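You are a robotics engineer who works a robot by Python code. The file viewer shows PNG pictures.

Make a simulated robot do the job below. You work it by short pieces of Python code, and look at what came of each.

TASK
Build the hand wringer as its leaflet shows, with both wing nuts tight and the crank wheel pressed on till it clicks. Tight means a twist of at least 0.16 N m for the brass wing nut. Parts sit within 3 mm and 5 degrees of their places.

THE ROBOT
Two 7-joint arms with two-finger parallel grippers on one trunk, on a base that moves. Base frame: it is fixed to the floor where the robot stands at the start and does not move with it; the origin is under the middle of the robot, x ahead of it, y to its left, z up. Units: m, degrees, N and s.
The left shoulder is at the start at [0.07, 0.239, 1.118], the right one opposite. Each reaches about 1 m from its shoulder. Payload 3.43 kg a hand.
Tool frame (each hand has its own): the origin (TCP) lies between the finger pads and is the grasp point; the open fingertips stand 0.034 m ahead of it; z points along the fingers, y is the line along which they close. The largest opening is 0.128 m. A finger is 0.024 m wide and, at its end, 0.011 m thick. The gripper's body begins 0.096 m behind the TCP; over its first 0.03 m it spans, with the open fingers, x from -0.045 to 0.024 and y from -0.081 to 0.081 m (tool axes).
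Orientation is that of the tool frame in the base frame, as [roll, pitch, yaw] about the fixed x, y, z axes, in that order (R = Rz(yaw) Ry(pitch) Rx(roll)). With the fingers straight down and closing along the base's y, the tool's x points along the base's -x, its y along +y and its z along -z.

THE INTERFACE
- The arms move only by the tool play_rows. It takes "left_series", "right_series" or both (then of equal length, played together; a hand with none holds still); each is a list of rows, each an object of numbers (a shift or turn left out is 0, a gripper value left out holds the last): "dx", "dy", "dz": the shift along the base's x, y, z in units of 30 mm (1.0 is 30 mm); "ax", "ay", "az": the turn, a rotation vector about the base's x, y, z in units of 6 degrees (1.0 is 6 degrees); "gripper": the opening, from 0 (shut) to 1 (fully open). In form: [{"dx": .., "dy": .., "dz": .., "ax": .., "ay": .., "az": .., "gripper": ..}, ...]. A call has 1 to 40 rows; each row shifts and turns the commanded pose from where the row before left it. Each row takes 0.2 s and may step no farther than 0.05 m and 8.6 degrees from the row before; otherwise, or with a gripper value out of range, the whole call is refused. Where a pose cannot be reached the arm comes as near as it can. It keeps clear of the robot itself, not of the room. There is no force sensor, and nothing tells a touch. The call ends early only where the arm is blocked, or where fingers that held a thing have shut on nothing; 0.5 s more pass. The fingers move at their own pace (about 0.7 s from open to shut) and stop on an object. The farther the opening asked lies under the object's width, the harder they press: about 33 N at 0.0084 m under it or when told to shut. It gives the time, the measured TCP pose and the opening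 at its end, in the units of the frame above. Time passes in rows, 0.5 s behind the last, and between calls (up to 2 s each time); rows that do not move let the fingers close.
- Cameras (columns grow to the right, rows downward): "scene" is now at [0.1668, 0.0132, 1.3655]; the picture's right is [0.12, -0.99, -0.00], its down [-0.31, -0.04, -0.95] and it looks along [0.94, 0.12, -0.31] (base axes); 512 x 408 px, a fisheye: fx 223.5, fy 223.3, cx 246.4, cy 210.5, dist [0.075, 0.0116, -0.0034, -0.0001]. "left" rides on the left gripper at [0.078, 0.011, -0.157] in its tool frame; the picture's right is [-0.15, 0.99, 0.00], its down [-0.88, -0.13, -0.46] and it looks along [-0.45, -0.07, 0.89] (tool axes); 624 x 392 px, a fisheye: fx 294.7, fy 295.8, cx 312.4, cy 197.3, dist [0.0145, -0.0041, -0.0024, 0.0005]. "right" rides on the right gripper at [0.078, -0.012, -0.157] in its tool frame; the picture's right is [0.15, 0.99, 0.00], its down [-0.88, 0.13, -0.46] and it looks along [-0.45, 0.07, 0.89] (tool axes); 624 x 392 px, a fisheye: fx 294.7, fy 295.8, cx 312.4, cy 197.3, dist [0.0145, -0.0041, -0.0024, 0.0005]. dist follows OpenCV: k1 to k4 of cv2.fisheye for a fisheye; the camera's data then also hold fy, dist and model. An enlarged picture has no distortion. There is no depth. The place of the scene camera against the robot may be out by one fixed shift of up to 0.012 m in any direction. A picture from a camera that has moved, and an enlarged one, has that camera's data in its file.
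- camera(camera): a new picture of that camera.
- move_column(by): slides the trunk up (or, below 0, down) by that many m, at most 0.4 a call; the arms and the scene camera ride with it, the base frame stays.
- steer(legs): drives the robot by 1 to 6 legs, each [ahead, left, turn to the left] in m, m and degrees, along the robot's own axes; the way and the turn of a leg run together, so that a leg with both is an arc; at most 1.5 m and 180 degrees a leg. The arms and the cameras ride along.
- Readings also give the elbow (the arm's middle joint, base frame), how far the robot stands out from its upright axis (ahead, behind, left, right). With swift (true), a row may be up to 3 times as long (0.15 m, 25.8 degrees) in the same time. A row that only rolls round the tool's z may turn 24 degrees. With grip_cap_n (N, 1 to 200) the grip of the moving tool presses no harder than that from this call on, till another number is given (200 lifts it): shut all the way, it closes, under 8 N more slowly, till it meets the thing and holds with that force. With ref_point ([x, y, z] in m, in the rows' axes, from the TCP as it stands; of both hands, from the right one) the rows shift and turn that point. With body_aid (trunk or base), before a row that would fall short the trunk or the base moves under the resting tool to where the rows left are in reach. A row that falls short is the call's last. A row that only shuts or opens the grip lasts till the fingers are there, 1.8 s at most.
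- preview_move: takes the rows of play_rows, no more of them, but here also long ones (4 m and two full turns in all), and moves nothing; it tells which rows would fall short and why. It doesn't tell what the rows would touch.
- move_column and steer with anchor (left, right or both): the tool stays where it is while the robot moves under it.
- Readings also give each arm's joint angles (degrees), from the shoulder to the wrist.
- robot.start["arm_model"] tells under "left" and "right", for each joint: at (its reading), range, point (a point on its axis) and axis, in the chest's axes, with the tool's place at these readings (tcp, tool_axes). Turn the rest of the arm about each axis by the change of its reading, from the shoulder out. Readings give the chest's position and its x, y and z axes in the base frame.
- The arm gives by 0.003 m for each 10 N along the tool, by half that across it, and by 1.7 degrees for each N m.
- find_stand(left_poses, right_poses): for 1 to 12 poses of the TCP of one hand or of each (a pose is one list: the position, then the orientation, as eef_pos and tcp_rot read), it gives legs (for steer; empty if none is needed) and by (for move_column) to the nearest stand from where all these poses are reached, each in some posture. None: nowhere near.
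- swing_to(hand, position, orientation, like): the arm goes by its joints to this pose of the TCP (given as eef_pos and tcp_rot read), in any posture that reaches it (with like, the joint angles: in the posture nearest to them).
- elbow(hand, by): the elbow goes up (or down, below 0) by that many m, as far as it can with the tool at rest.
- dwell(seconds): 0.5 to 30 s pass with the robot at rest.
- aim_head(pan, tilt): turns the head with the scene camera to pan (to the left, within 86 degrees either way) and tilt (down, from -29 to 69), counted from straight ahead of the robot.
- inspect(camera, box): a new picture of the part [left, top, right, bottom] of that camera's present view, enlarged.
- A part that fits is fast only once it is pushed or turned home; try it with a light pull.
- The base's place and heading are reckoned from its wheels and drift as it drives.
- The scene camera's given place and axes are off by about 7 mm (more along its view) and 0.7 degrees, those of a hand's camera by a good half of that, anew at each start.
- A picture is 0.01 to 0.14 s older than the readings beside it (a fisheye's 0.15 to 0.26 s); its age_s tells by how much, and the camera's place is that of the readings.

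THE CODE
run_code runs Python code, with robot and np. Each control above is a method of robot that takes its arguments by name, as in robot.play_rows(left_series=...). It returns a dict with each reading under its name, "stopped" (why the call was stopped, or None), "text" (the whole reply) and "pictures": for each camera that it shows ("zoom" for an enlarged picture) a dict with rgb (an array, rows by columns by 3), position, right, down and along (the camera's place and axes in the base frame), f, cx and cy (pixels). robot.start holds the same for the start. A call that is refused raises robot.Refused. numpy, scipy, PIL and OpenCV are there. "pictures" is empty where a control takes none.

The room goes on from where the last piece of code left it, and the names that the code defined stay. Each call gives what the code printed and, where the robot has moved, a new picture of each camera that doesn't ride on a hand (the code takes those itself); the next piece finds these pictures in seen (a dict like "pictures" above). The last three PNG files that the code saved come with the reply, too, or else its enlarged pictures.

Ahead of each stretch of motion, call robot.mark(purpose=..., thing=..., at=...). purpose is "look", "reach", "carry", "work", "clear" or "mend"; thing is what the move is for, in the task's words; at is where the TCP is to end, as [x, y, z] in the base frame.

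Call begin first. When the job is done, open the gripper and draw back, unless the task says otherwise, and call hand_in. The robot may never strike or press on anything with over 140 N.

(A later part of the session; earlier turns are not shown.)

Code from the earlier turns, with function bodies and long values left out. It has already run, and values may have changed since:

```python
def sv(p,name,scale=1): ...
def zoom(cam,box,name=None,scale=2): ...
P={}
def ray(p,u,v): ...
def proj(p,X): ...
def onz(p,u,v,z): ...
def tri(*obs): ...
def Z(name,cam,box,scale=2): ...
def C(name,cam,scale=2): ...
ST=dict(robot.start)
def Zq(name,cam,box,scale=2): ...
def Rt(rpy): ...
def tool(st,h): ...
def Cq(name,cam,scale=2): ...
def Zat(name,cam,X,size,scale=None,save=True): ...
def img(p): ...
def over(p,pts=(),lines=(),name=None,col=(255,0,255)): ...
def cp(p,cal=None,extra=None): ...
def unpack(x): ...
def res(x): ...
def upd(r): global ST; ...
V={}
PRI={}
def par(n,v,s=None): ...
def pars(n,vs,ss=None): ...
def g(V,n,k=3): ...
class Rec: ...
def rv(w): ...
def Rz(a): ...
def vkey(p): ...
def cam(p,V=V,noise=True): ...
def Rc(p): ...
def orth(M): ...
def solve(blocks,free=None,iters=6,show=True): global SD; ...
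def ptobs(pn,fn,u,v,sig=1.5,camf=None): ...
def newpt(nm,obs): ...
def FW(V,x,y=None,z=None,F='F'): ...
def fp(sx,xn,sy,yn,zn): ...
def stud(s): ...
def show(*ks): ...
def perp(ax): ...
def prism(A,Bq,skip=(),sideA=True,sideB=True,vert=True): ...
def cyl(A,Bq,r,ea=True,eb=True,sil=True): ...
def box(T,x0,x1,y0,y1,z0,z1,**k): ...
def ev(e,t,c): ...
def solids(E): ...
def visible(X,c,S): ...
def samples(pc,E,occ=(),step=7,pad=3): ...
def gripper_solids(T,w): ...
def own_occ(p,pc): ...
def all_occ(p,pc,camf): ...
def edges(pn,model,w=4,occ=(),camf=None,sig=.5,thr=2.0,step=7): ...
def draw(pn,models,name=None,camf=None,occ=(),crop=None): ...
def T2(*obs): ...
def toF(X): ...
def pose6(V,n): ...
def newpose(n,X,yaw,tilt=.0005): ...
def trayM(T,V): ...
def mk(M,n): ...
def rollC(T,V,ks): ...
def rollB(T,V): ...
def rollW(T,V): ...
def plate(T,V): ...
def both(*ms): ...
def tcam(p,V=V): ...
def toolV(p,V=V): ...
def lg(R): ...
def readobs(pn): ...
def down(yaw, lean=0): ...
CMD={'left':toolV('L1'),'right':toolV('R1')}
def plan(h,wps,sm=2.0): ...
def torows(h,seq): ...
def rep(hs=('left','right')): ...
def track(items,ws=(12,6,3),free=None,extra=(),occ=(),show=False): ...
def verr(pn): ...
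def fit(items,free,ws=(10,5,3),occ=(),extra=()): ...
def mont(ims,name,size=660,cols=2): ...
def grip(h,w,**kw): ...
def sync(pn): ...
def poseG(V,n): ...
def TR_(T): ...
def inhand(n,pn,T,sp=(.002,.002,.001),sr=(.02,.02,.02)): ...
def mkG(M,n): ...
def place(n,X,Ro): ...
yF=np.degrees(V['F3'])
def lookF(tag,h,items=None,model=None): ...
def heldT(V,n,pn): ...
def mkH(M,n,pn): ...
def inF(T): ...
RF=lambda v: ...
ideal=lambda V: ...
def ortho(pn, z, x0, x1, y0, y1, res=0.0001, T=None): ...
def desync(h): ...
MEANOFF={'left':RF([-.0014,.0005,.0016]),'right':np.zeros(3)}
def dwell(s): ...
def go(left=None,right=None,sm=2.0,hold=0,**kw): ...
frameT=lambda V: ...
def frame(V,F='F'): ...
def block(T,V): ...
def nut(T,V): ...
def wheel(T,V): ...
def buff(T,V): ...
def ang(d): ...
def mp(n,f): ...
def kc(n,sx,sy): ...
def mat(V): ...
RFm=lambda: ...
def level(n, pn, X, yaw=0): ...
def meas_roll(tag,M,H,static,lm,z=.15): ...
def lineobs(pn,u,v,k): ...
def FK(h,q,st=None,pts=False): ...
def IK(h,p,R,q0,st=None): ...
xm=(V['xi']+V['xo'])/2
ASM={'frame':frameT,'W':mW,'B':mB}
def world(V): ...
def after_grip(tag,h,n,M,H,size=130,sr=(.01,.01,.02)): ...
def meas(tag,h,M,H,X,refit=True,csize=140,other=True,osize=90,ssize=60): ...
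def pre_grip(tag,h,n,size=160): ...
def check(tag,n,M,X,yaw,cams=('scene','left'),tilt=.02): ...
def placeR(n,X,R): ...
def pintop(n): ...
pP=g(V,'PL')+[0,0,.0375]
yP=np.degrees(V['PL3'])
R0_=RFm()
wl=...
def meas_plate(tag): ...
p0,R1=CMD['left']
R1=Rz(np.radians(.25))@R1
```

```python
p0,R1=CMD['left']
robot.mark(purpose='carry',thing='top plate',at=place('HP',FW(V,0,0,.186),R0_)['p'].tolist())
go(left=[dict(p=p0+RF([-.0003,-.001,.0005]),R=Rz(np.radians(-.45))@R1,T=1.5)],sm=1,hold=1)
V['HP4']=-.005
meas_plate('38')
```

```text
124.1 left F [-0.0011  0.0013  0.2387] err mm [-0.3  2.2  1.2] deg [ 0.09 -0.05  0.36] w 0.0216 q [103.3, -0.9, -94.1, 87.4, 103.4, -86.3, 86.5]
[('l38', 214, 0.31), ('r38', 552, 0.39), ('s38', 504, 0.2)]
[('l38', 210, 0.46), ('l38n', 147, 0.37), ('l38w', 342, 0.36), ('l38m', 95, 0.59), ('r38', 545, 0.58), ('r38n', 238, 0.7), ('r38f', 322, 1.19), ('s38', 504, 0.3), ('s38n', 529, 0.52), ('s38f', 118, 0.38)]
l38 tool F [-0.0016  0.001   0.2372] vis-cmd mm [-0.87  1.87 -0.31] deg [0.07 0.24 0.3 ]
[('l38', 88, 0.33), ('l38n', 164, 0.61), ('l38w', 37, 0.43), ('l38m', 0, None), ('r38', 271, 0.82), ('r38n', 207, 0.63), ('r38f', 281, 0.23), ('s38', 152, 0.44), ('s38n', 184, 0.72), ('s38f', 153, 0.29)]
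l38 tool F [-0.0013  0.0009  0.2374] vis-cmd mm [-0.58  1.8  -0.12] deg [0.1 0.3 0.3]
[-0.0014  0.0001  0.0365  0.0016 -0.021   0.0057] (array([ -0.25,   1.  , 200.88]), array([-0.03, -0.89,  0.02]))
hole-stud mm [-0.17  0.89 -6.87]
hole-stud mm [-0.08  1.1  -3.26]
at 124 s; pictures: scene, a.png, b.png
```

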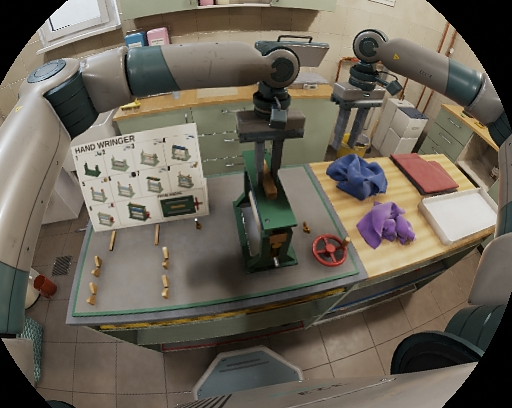

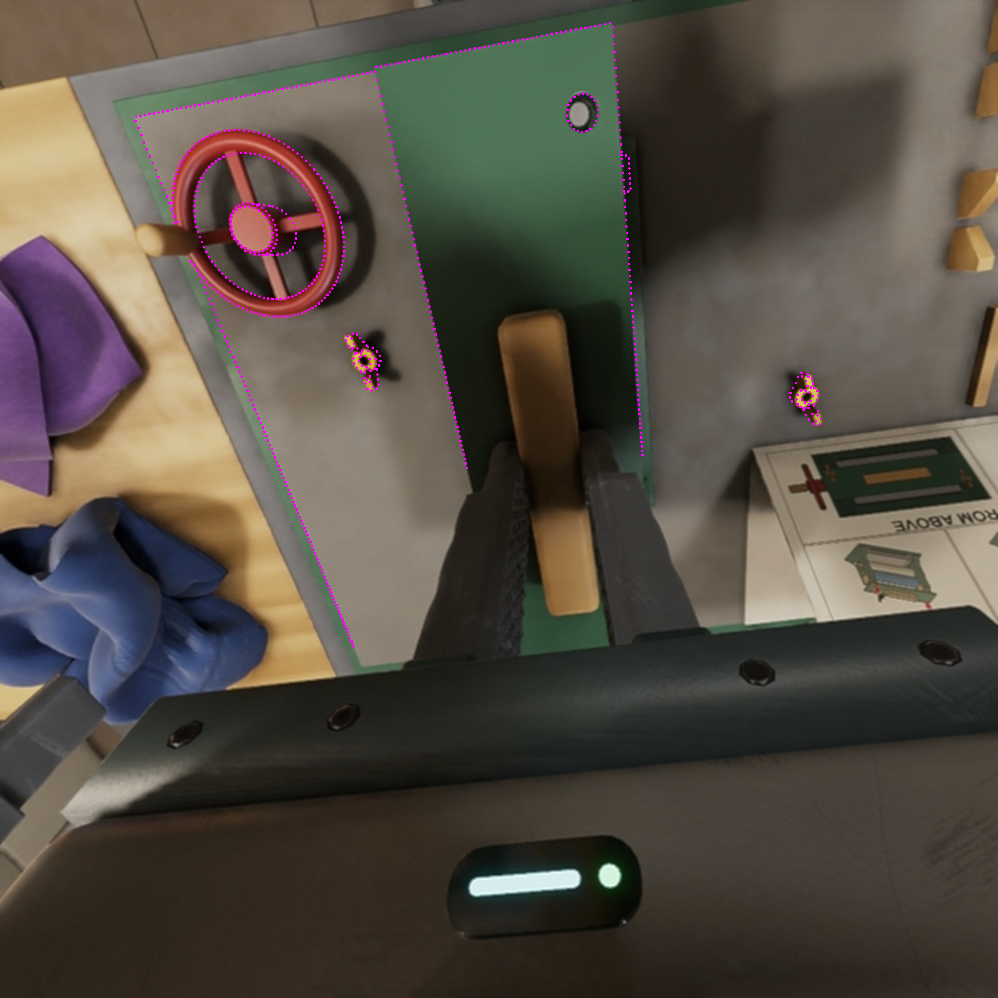

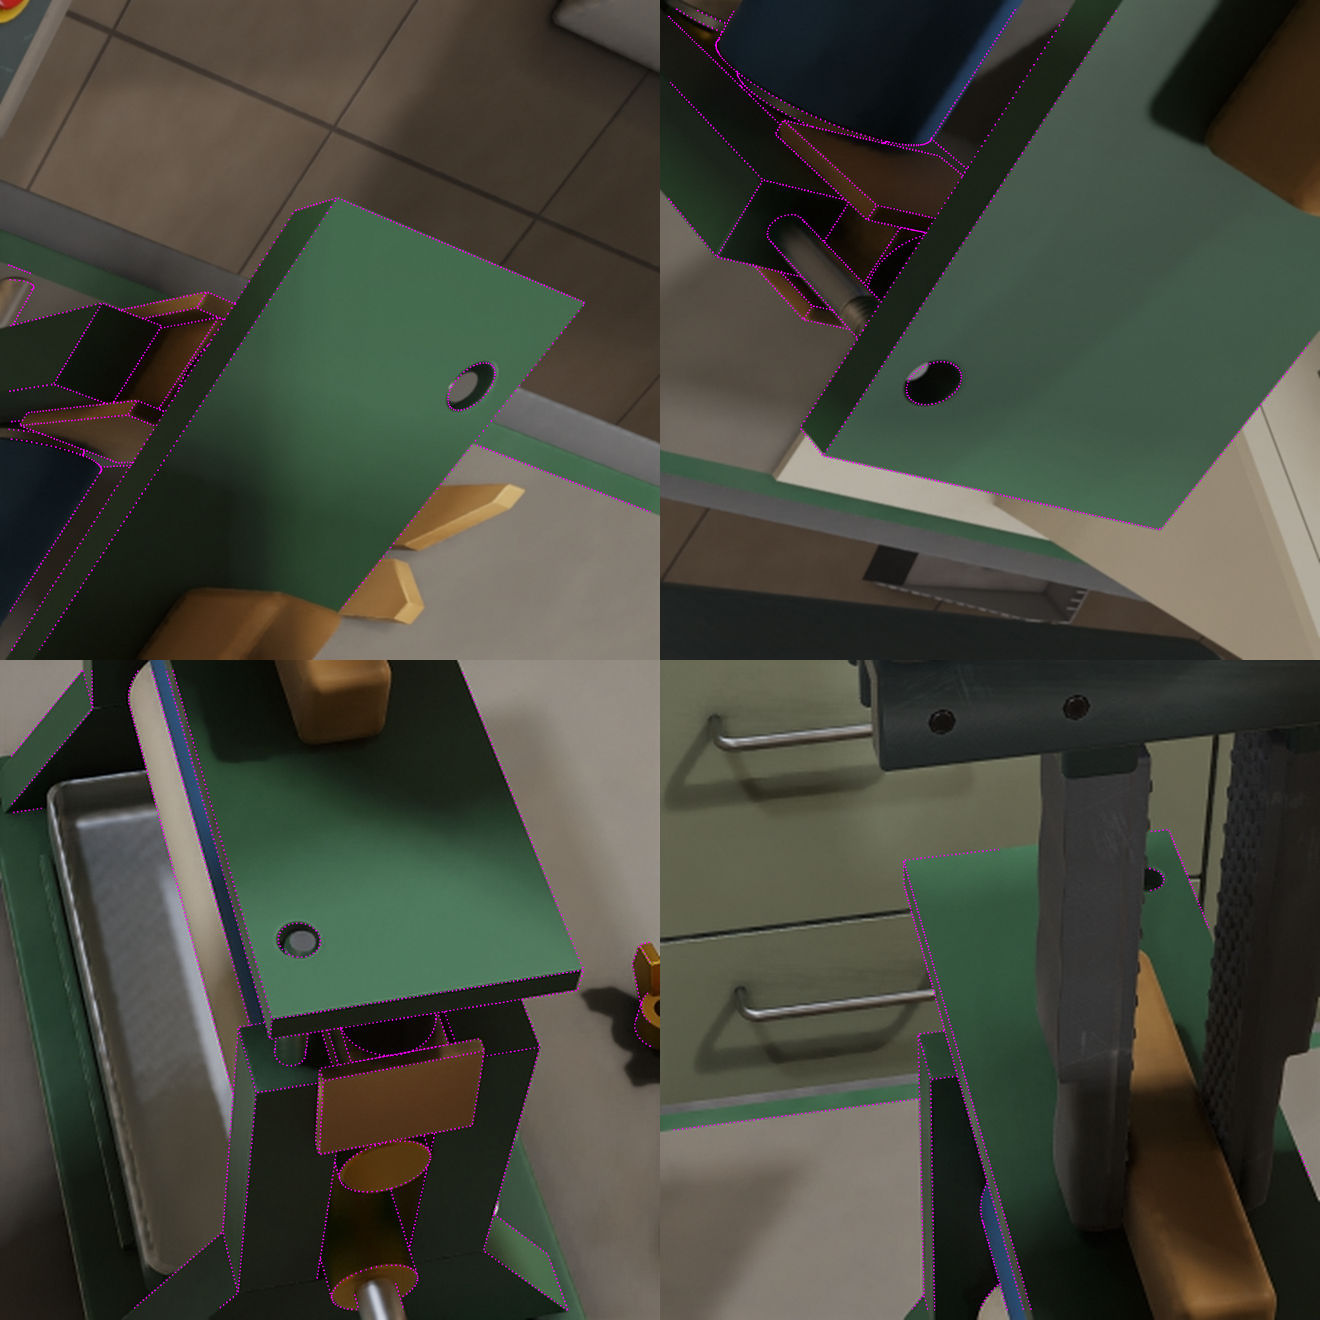

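```python
sync('l38')
e=place('HP',FW(V,0,0,.1845),R0_); robot.mark(purpose='carry',thing='top plate',at=e['p'].tolist())
go(left=[dict(place('HP',FW(V,0,0,.196),R0_),T=1.5),dict(e,v=.004)],sm=1.2,hold=1)
meas_plate('39')
```

```text
cum offset [-2.6  1.   2. ]
125.5 left F [-0.0003 -0.0006  0.2229] err mm [ 0.2 -0.4  1.9] deg [-0.13  0.06  0.28] w 0.0216 q [102.2, -1.3, -95.0, 86.3, 103.6, -85.6, 85.6]
[('l39', 233, 0.32), ('r39', 455, 0.44), ('s39', 494, 0.22)]
[('l39', 228, 0.44), ('l39n', 160, 0.43), ('l39w', 349, 0.25), ('l39m', 99, 0.43), ('r39', 445, 0.6), ('r39n', 175, 0.61), ('r39f', 224, 1.1), ('s39', 493, 0.33), ('s39n', 503, 0.53), ('s39f', 121, 0.49)]
l39 tool F [-0.0007 -0.0012  0.223 ] vis-cmd mm [-0.21 -1.06  2.04] deg [ 0.03 -0.04  0.05]
[('l39', 87, 0.32), ('l39n', 158, 0.55), ('l39w', 36, 0.24), ('l39m', 0, None), ('r39', 249, 0.69), ('r39n', 172, 0.3), ('r39f', 279, 0.3), ('s39', 147, 0.36), ('s39n', 186, 0.63), ('s39f', 139, 0.55)]
l39 tool F [-0.0007 -0.0014  0.2232] vis-cmd mm [-0.13 -1.24  2.18] deg [ 0.07 -0.02  0.05]
[-0.0013  0.0001  0.0364 -0.0004 -0.0229  0.0051] (array([ -0.18,  -1.25, 186.76]), array([-0.05, -0.13,  0.02]))
hole-stud mm [ -0.21  -1.36 -19.48]
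hole-stud mm [ -0.1   -1.15 -18.91]
at 126 s; pictures: scene, a.png, b.png
```

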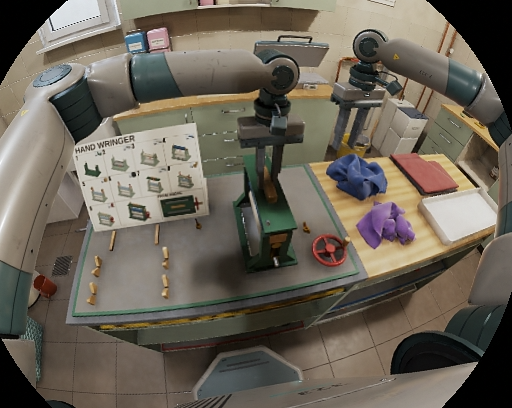

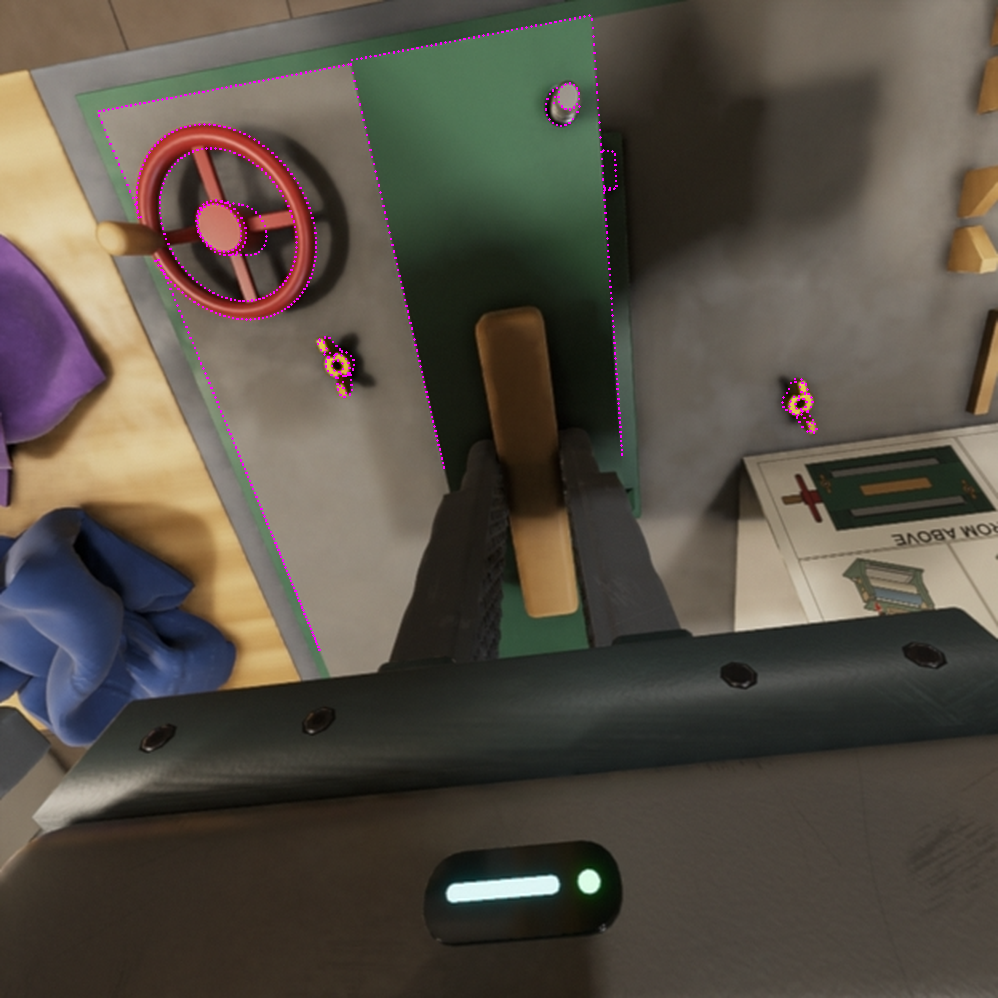

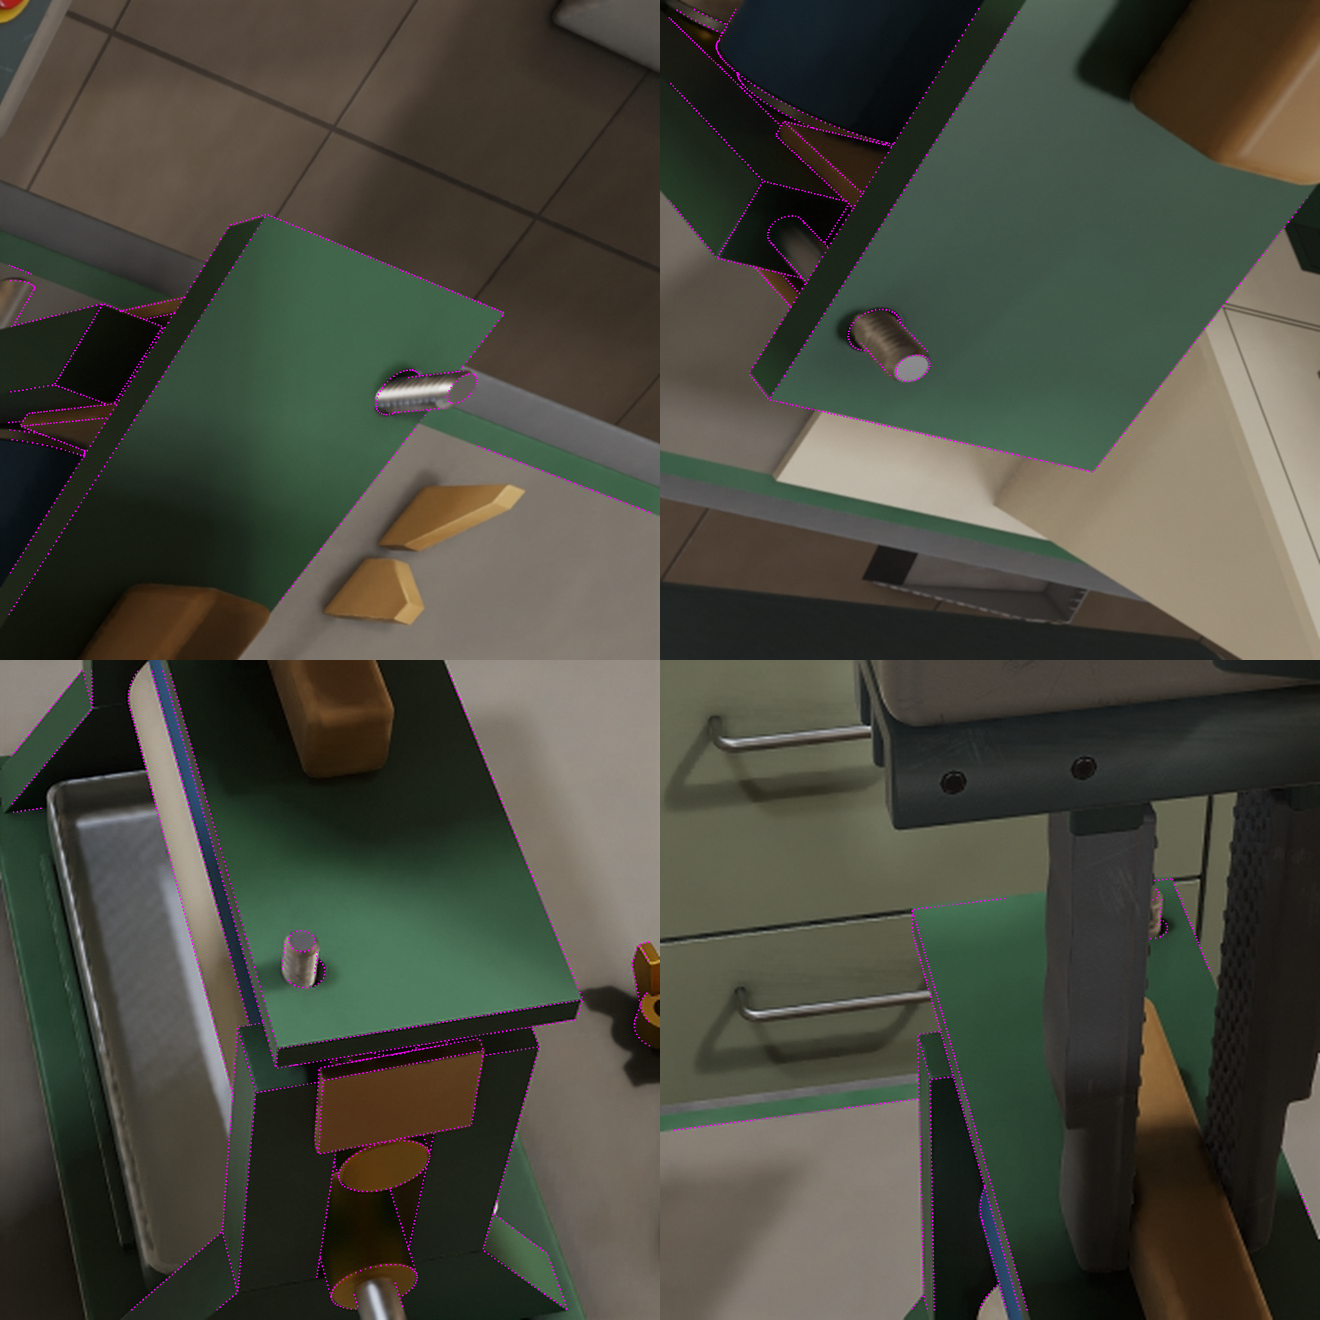

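```python
p0,R1=CMD['left']
robot.mark(purpose='work',thing='top plate',at=p0.tolist())
go(left=[dict(p=p0+RF([0,.0004,.0035]),T=1),dict(p=p0+RF([0,.0018,.0035]),T=1.2),dict(p=p0+RF([0,.0018,0]),T=1.2)],sm=.8,hold=1)
meas_plate('40')
```

```text
126.8 left F [-0.0003 -0.0002  0.2238] err mm [ 0.2 -1.8  2.8] deg [-0.13  0.06  0.28] w 0.0216 q [102.1, -1.0, -94.9, 86.7, 103.5, -85.6, 85.7]
[('l40', 235, 0.29), ('r40', 457, 0.4), ('s40', 496, 0.22)]
[('l40', 230, 0.46), ('l40n', 162, 0.34), ('l40w', 350, 0.23), ('l40m', 99, 0.48), ('r40', 451, 0.51), ('r40n', 175, 0.58), ('r40f', 240, 1.0), ('s40', 492, 0.29), ('s40n', 497, 0.49), ('s40f', 118, 0.44)]
l40 tool F [-0.0006  0.0007  0.2232] vis-cmd mm [-0.1  -0.98  2.22] deg [-0.05 -0.09  0.09]
[('l40', 89, 0.34), ('l40n', 160, 0.58), ('l40w', 35, 0.25), ('l40m', 0, None), ('r40', 247, 0.68), ('r40n', 171, 0.39), ('r40f', 279, 0.23), ('s40', 145, 0.49), ('s40n', 187, 0.56), ('s40f', 142, 0.37)]
l40 tool F [-0.0006  0.0007  0.2234] vis-cmd mm [-0.02 -1.02  2.35] deg [-0.03 -0.07  0.09]
[-0.0014  0.0001  0.0365  0.0009 -0.0219  0.0056] (array([  0.03,   0.76, 186.88]), array([-0.07, -0.12,  0.09]))
hole-stud mm [ -0.04   0.51 -19.34]
hole-stud mm [  0.14   1.   -18.79]
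at 127 s; pictures: scene, a.png, b.png
```

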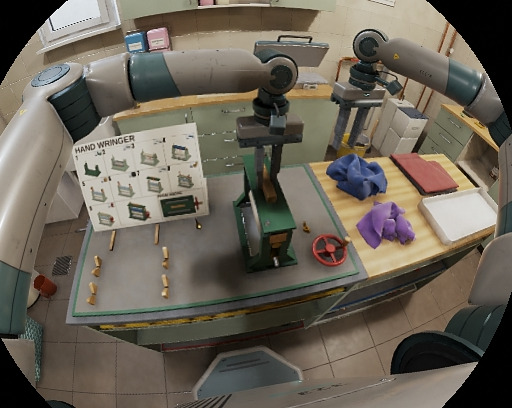

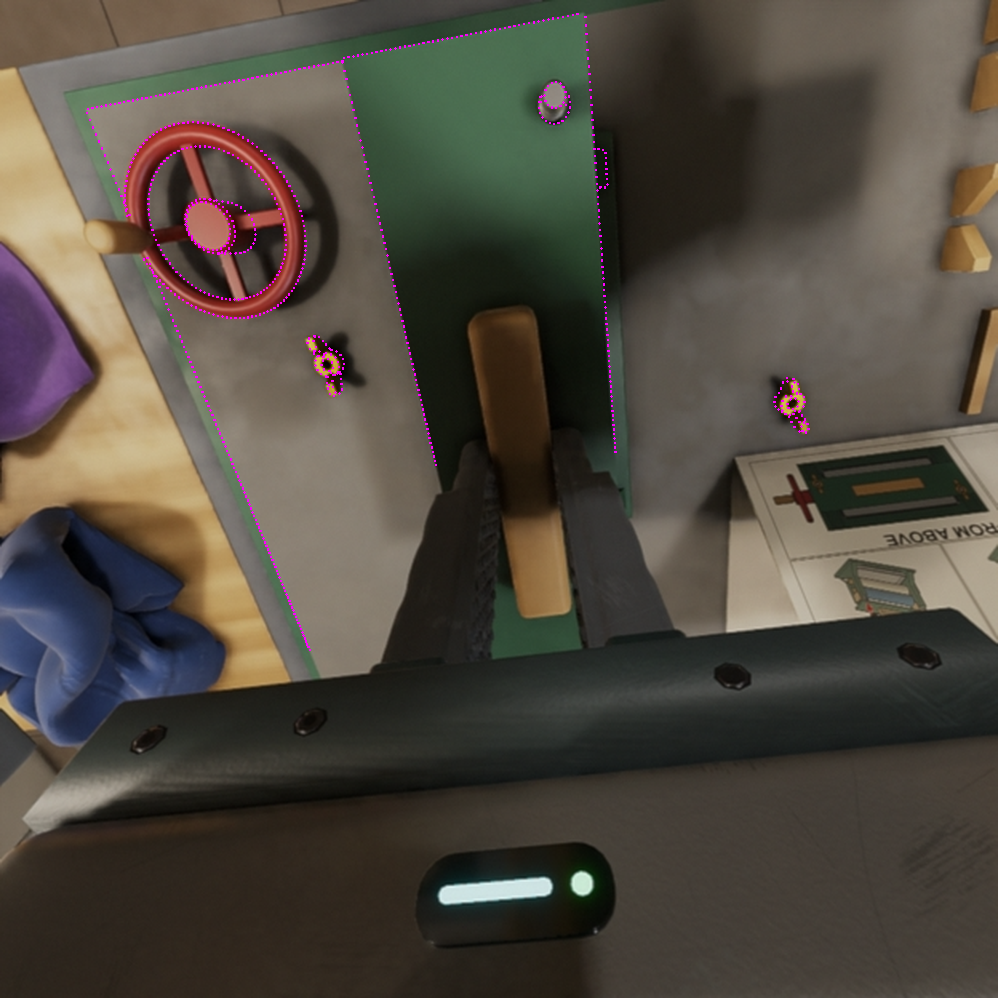

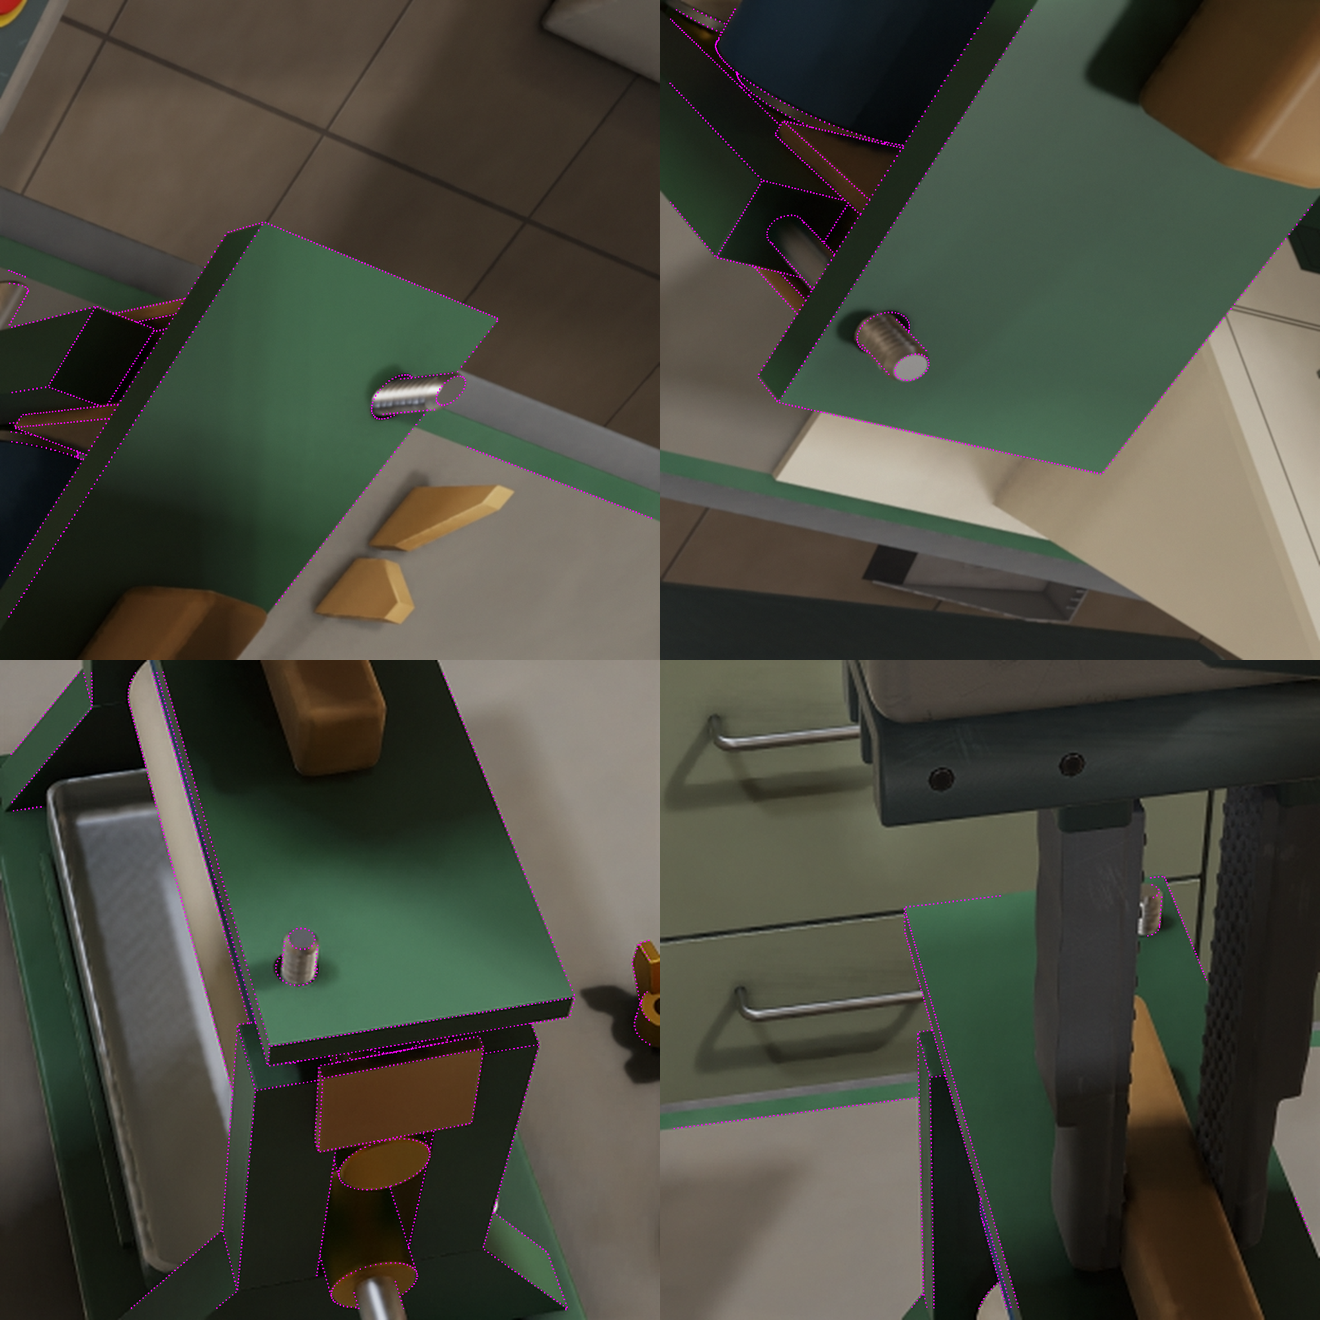

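```python
p0,R1=CMD['left']; e=p0+RF([0,-.0013,-.002])
robot.mark(purpose='work',thing='top plate',at=e.tolist())
go(left=[dict(p=p0+RF([0,0,-.0015]),T=1),dict(p=e,T=1.5)],sm=.8,hold=1)
meas_plate('41')
mh=mkH(plate,'HP','l41'); m=ASM.pop('AK1'); fit([('s41n',m),('r41n',m)],['AK1'],ws=(5,3,2.5),occ=world(V)+mh(V)); ASM['AK1']=m; print('near block',inF(pose6(V,'AK1')))
draw('s41n',[world,mh],'a.png')
```

```text
127.9 left F [-0.0006 -0.0002  0.2236] err mm [-0.1 -0.5  4.6] deg [-0.13 -0.04  0.28] w 0.0216 q [102.1, -1.0, -94.9, 86.7, 103.5, -85.6, 85.7]
[('l41', 233, 0.24), ('r41', 462, 0.44), ('s41', 493, 0.25)]
[('l41', 229, 0.41), ('l41n', 160, 0.36), ('l41w', 349, 0.27), ('l41m', 99, 0.53), ('r41', 460, 0.56), ('r41n', 185, 0.69), ('r41f', 231, 1.23), ('s41', 490, 0.3), ('s41n', 501, 0.61), ('s41f', 120, 0.46)]
l41 tool F [-0.001   0.0008  0.2229] vis-cmd mm [-0.47  0.39  3.88] deg [-0.19 -0.02  0.1 ]
[('l41', 89, 0.33), ('l41n', 158, 0.5), ('l41w', 35, 0.23), ('l41m', 0, None), ('r41', 247, 0.82), ('r41n', 174, 0.44), ('r41f', 277, 0.25), ('s41', 145, 0.48), ('s41n', 188, 0.59), ('s41f', 140, 0.33)]
l41 tool F [-0.0009  0.0007  0.223 ] vis-cmd mm [-0.38  0.36  4.01] deg [-0.18 -0.    0.11]
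[-0.0014  0.0001  0.0365  0.0011 -0.0214  0.0057] (array([ -0.38,   0.74, 186.49]), array([-0.21, -0.03,  0.11]))
hole-stud mm [ -0.47   0.44 -19.61]
hole-stud mm [ -0.29   0.99 -19.32]
[('s41n', 84, 0.51), ('r41n', 54, 0.53)]
near block (array([-115.56,    1.03,  161.89]), array([  0.05,  -2.12, -89.94]))
at 128 s; pictures: scene, b.png, a.png
```

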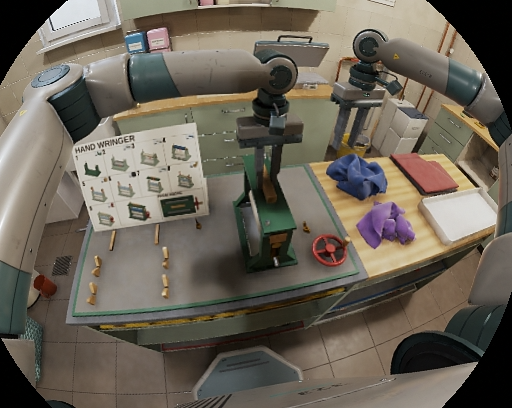

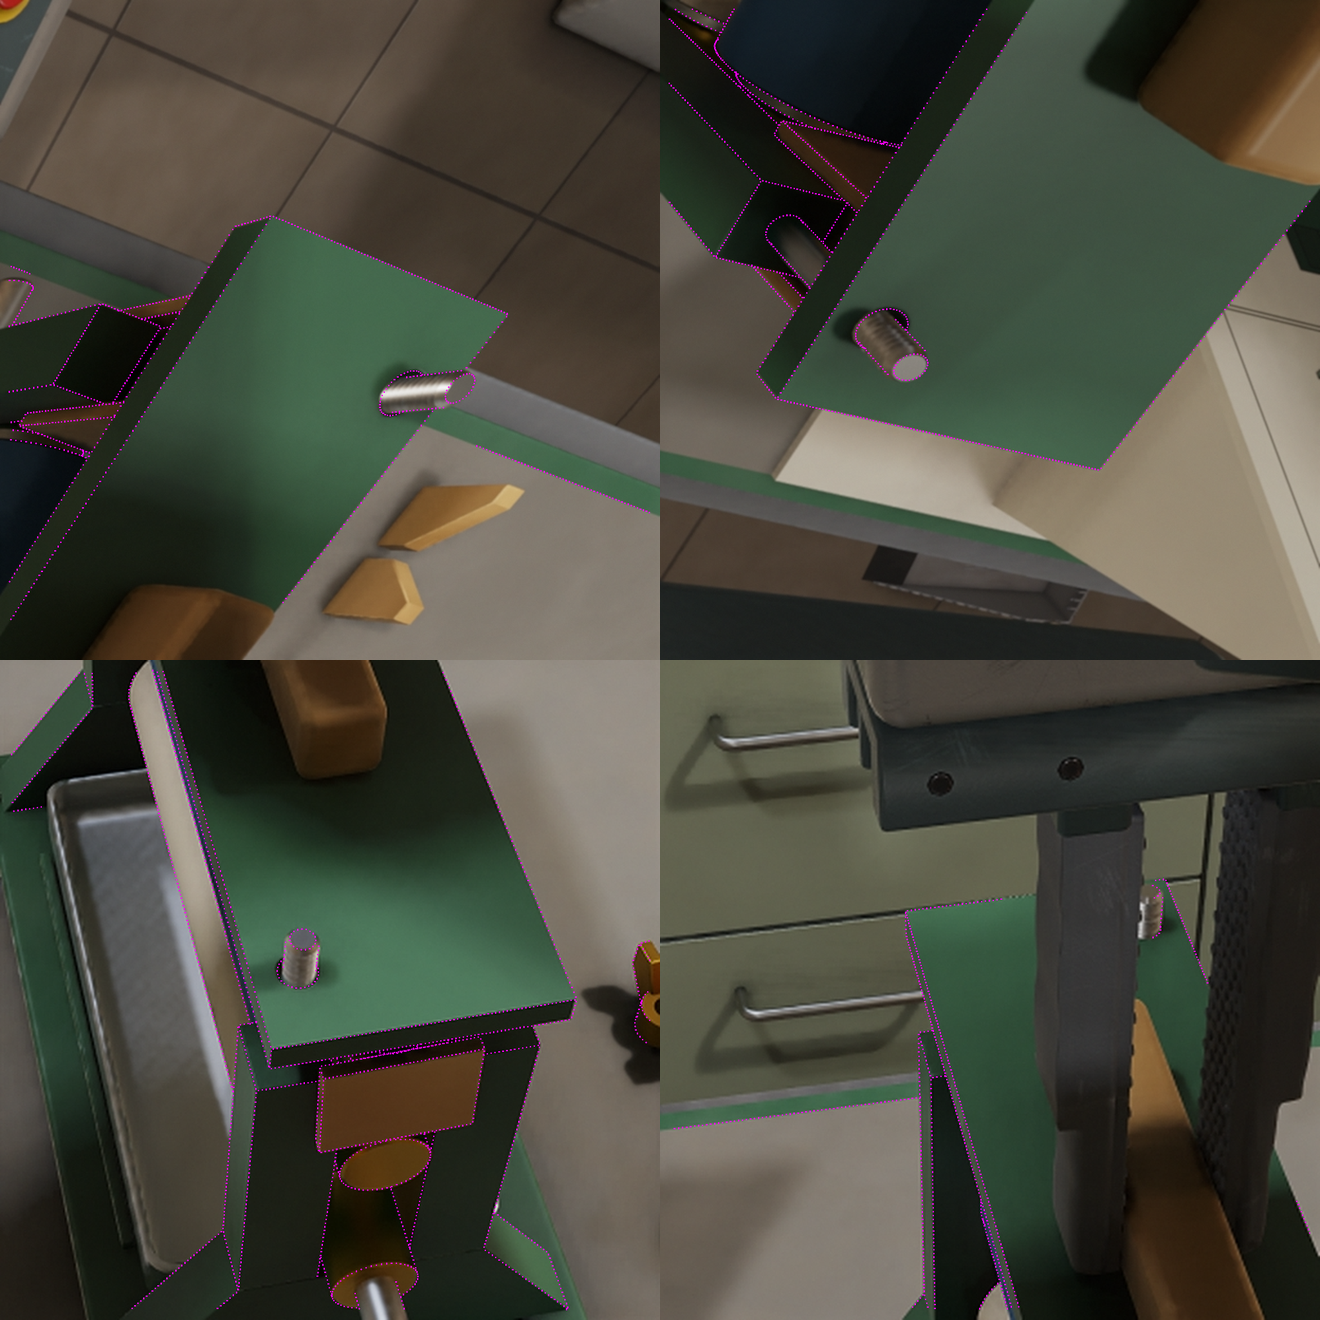

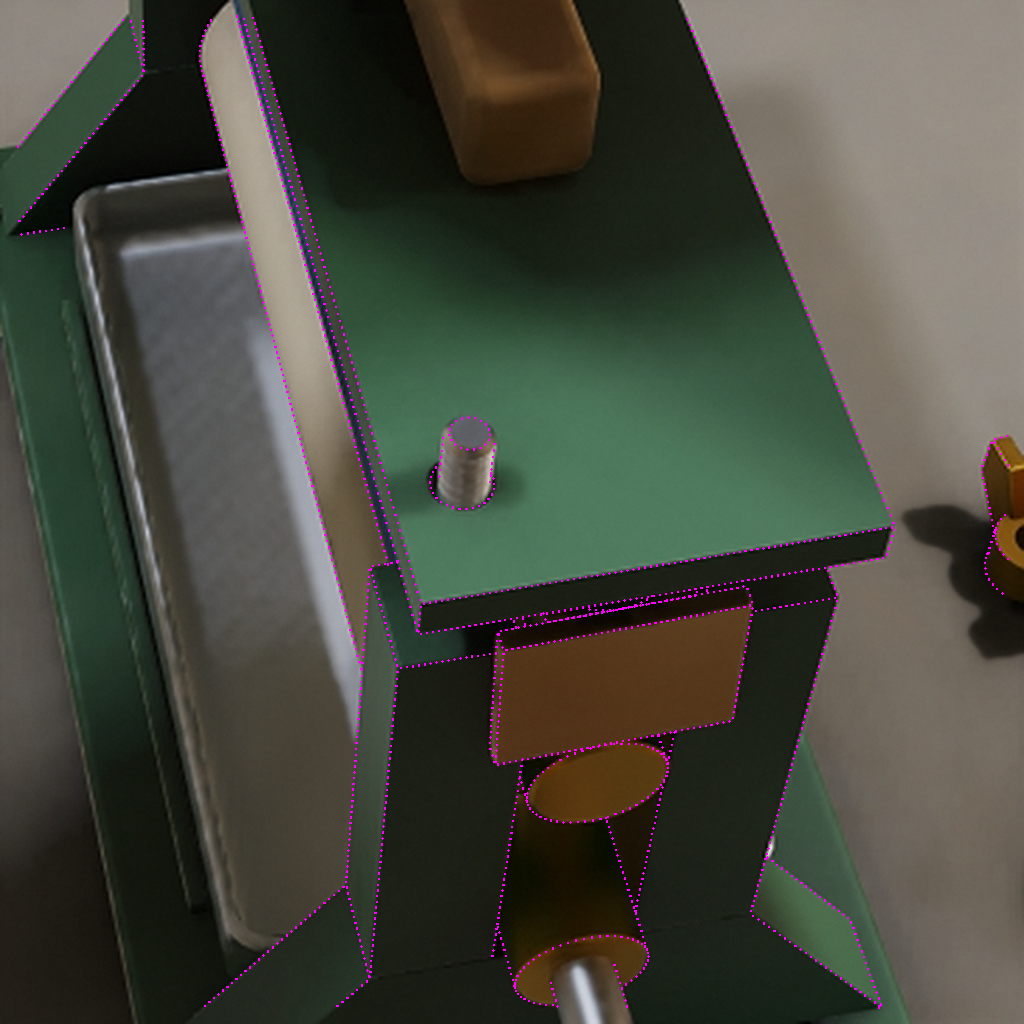

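```python
p0,R1=CMD['left']; e=p0+RF([0,-.0014,.002])
robot.mark(purpose='work',thing='top plate',at=e.tolist())
go(left=[dict(p=p0+RF([0,-.0014,0]),T=1.2),dict(p=e,T=1)],sm=.8,hold=1)
m=ASM.pop('AK1'); meas_plate('42')
mh=mkH(plate,'HP','l42'); fit([('s42n',m),('r42n',m)],['AK1'],ws=(6,3,2.5),occ=world(V)+mh(V)); ASM['AK1']=m; print('near block',inF(pose6(V,'AK1')))
draw('s42n',[world,mh],'a.png')
```

```text
128.8 left F [-0.0015 -0.0002  0.2232] err mm [-0.9  0.8  2.2] deg [0.07 0.06 0.38] w 0.0216 q [102.1, -1.3, -94.9, 86.5, 103.5, -85.8, 85.8]
[('l42', 231, 0.29), ('r42', 436, 0.55), ('s42', 468, 0.26)]
[('l42', 227, 0.41), ('l42n', 163, 0.39), ('l42w', 349, 0.26), ('l42m', 99, 0.51), ('r42', 433, 0.66), ('r42n', 141, 0.58), ('r42f', 217, 1.17), ('s42', 467, 0.34), ('s42n', 430, 0.64), ('s42f', 120, 0.48)]
l42 tool F [-0.0011 -0.0005  0.2226] vis-cmd mm [-0.56  0.54  1.63] deg [ 0.05 -0.02  0.1 ]
[('l42', 87, 0.32), ('l42n', 159, 0.62), ('l42w', 35, 0.35), ('l42m', 0, None), ('r42', 248, 0.65), ('r42n', 169, 0.24), ('r42f', 279, 0.29), ('s42', 146, 0.45), ('s42n', 188, 0.61), ('s42f', 139, 0.54)]
l42 tool F [-0.001  -0.0006  0.2228] vis-cmd mm [-0.49  0.38  1.8 ] deg [ 0.09 -0.    0.1 ]
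[-0.0013  0.0001  0.0365 -0.0001 -0.0218  0.0058] (array([ -0.52,  -0.47, 186.31]), array([-0.01, -0.05,  0.11]))
hole-stud mm [ -0.61  -0.76 -19.74]
hole-stud mm [ -0.42  -0.19 -19.54]
[('s42n', 88, 0.38), ('r42n', 48, 0.61)]
near block (array([-115.58,    0.44,  161.93]), array([ -0.05,   0.03, -90.03]))
at 129 s; pictures: scene, b.png, a.png
```

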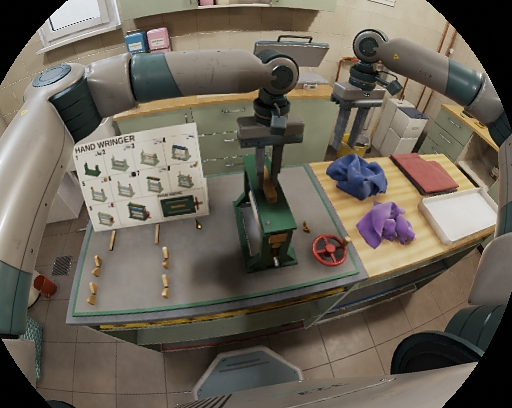

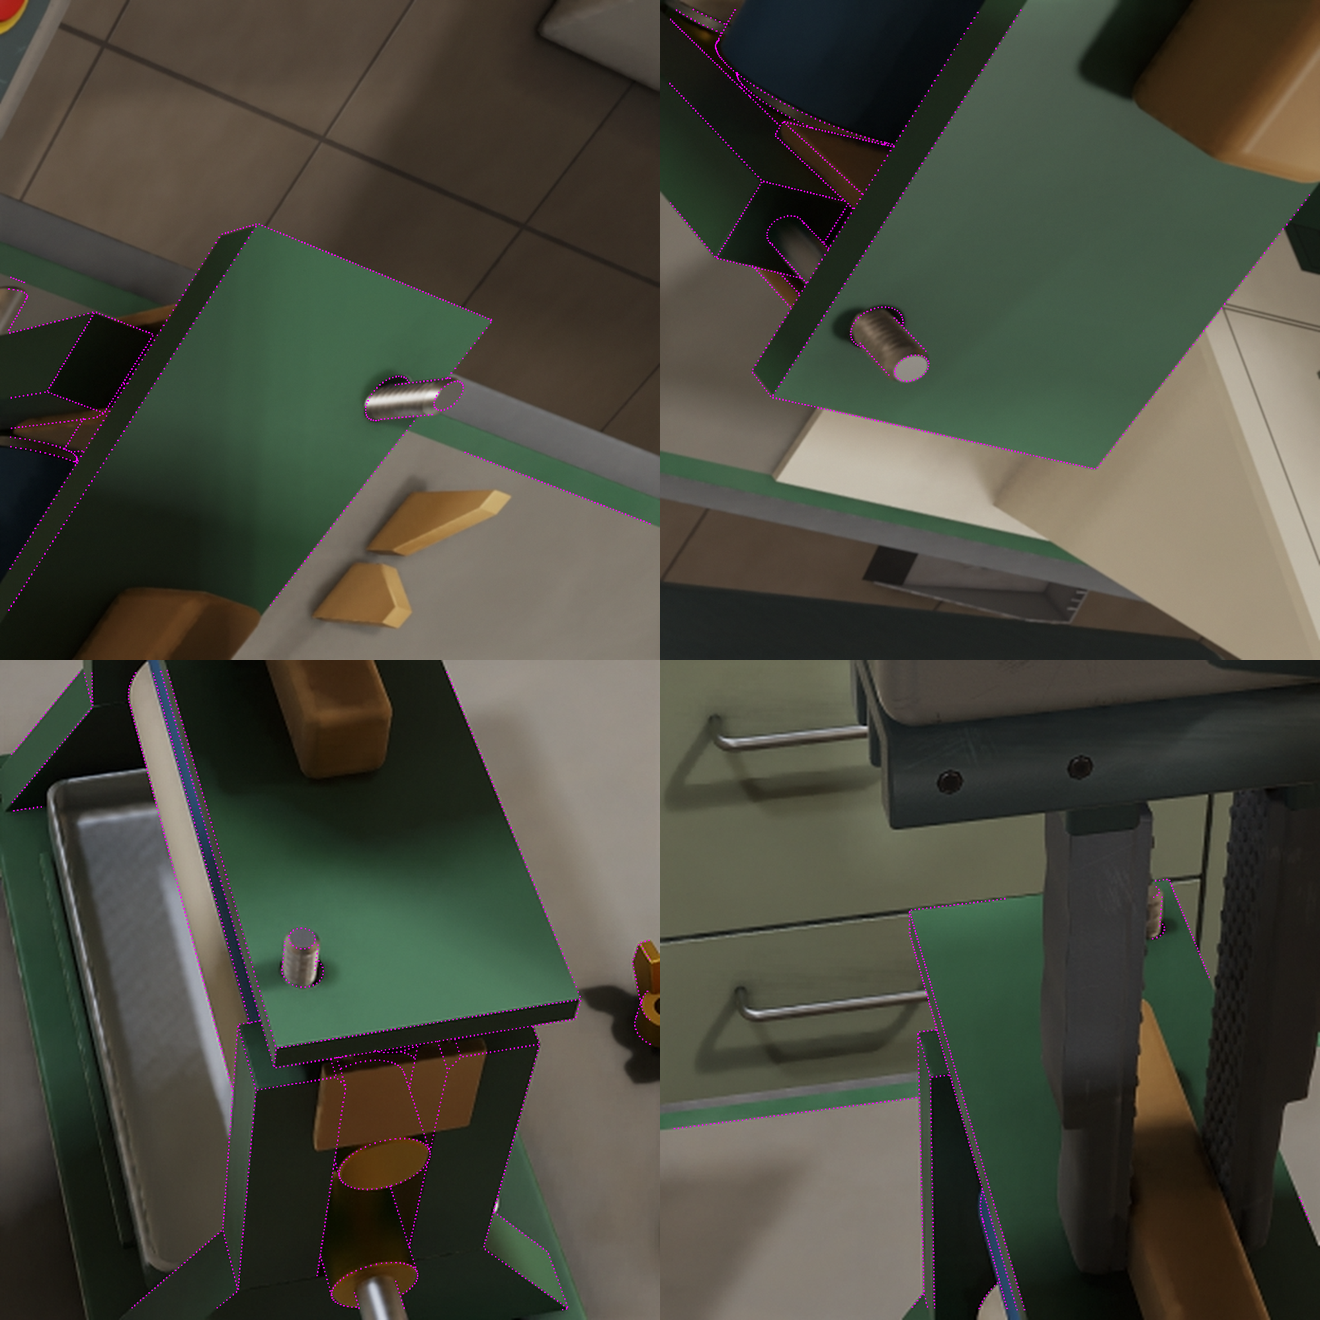

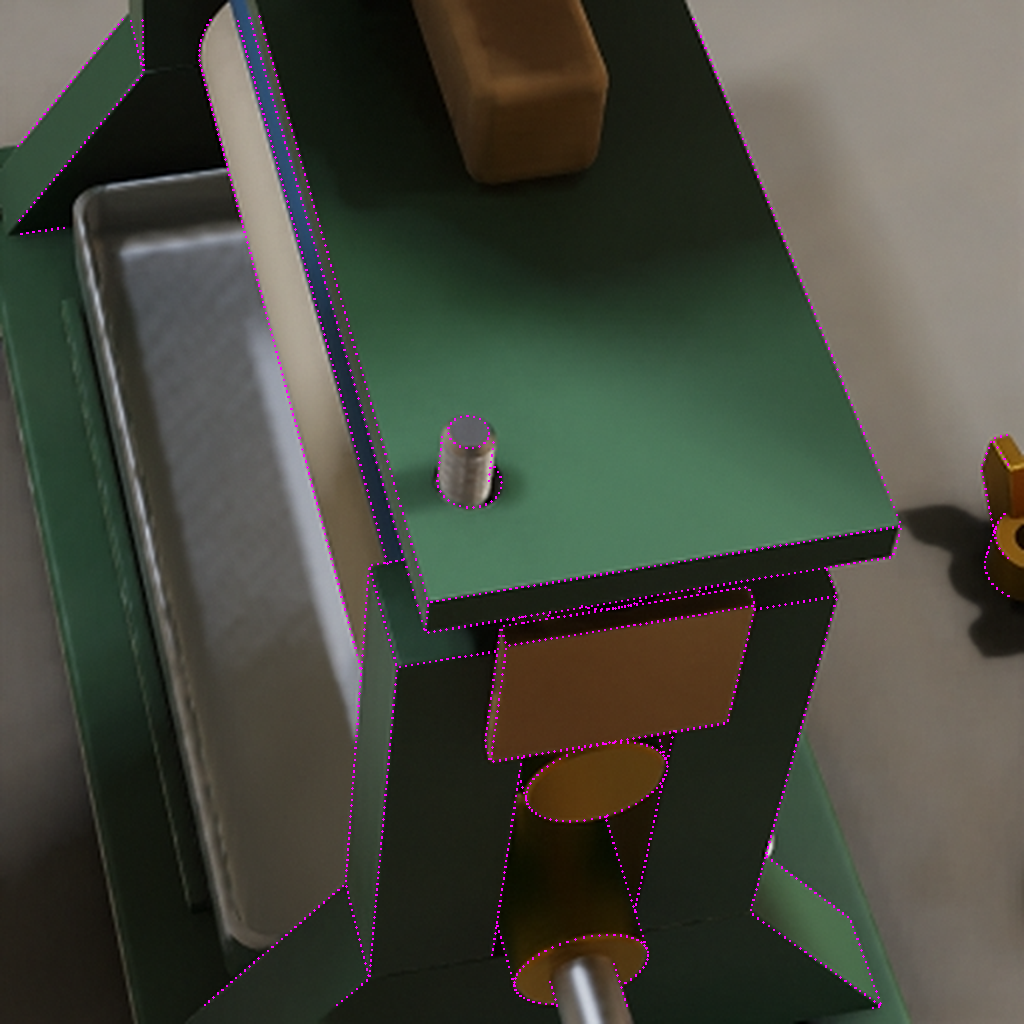

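```python
newpose('AP',TR_(heldT(V,'HP','l42'))[0],yF,tilt=.02); ASM['AP']=mk(plate,'AP')
for n in('AK2','AU2','AU1'): ASM.pop(n)
sync('l42'); MEANOFF['left']=RF([-.003,.0005,.0015]); desync('left'); p0=CMD['left'][0]
robot.mark(purpose='clear',thing='top plate',at=(p0+[0,0,.04]).tolist())
grip('left',.04)
pN=g(V,'N2')+[0,0,.0252]; yN=np.degrees(V['N23'])
wl=[dict(p=p0+[0,0,.04],v=.022),dict(p=FW(V,.02,.11,.25)),dict(p=pN+[0,0,.09],R=down(yN),w=.034),dict(p=pN+[0,0,.028],v=.02)]
go(left=wl,dry=True)
robot.mark(purpose='reach',thing='wing nut',at=pN.tolist())
go(left=wl,hold=1)
E43=pre_grip('43','left','N2',104)
def refit(tag,names,cams,X,size=(110,170)):
    ms={n:ASM.pop(n) for n in names}; it=[]; ex=[]; m=both(*ms.values())
    for c in cams:
        a=c[0]+tag+'q'; Zat(a,c,X,size[c!='scene'],save=False); Zat(a+'w',c,FW(V,0,0,.1),150 if c=='scene' else 200,save=False); it.append(a)
        if c!='scene': ex.append(readobs(a))
    track([(a+'w',world) for a in it],ws=(8,4),occ=m(V),extra=ex); track([(a+s,world) for a in it for s in('','w')],ws=(4,2.5),occ=m(V),extra=ex)
    fit([(a,m) for a in it],names,ws=(6,3,2.5),occ=world(V)); ASM.update(ms)
    for n in names: print(n,inF(pose6(V,n)))
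    mont([draw(a,[world]) for a in it],'c.png')
refit('43',['AP','AK1'],('scene','right'),FW(V,-.02,0,.18))
```

```text
cum offset [-3.1  1.4  3.8]
129.4 left F [-0.0021  0.0003  0.2238] err mm [-1.2  1.8  3.3] deg [-0.02 -0.44  0.17] w 0.0396 q [102.2, -1.2, -94.9, 86.9, 103.2, -85.6, 86.2]
14 rows: every row is in reach
132.7 left F [0.0538 0.1987 0.0551] err mm [-0.3  0.7  2.5] deg [-0.01 -0.32  0.08] w 0.0337 q [89.7, 21.5, -105.5, 96.8, 87.2, -74.3, 91.7]
[('l43w', 106, 0.3)]
[('l43', 218, 1.14), ('l43w', 106, 0.39)]
l43 tool F [0.0535 0.1988 0.0538] vis-cmd mm [-0.7   0.8   1.17] deg [-0.04 -0.35 -0.02]
[('s43qw', 427, 0.21), ('r43qw', 461, 0.35)]
[('s43q', 301, 0.34), ('s43qw', 425, 0.34), ('r43q', 415, 0.42), ('r43qw', 450, 0.47)]
[('s43q', 273, 0.32), ('r43q', 136, 0.34)]
AP (array([ -0.5 ,   0.53, 185.96]), array([-1.45,  0.02,  0.23]))
AK1 (array([-115.29,    0.37,  161.92]), array([ -0.75,  -0.9 , -89.96]))
at 133 s; pictures: scene, a.png, b.png, c.png
```

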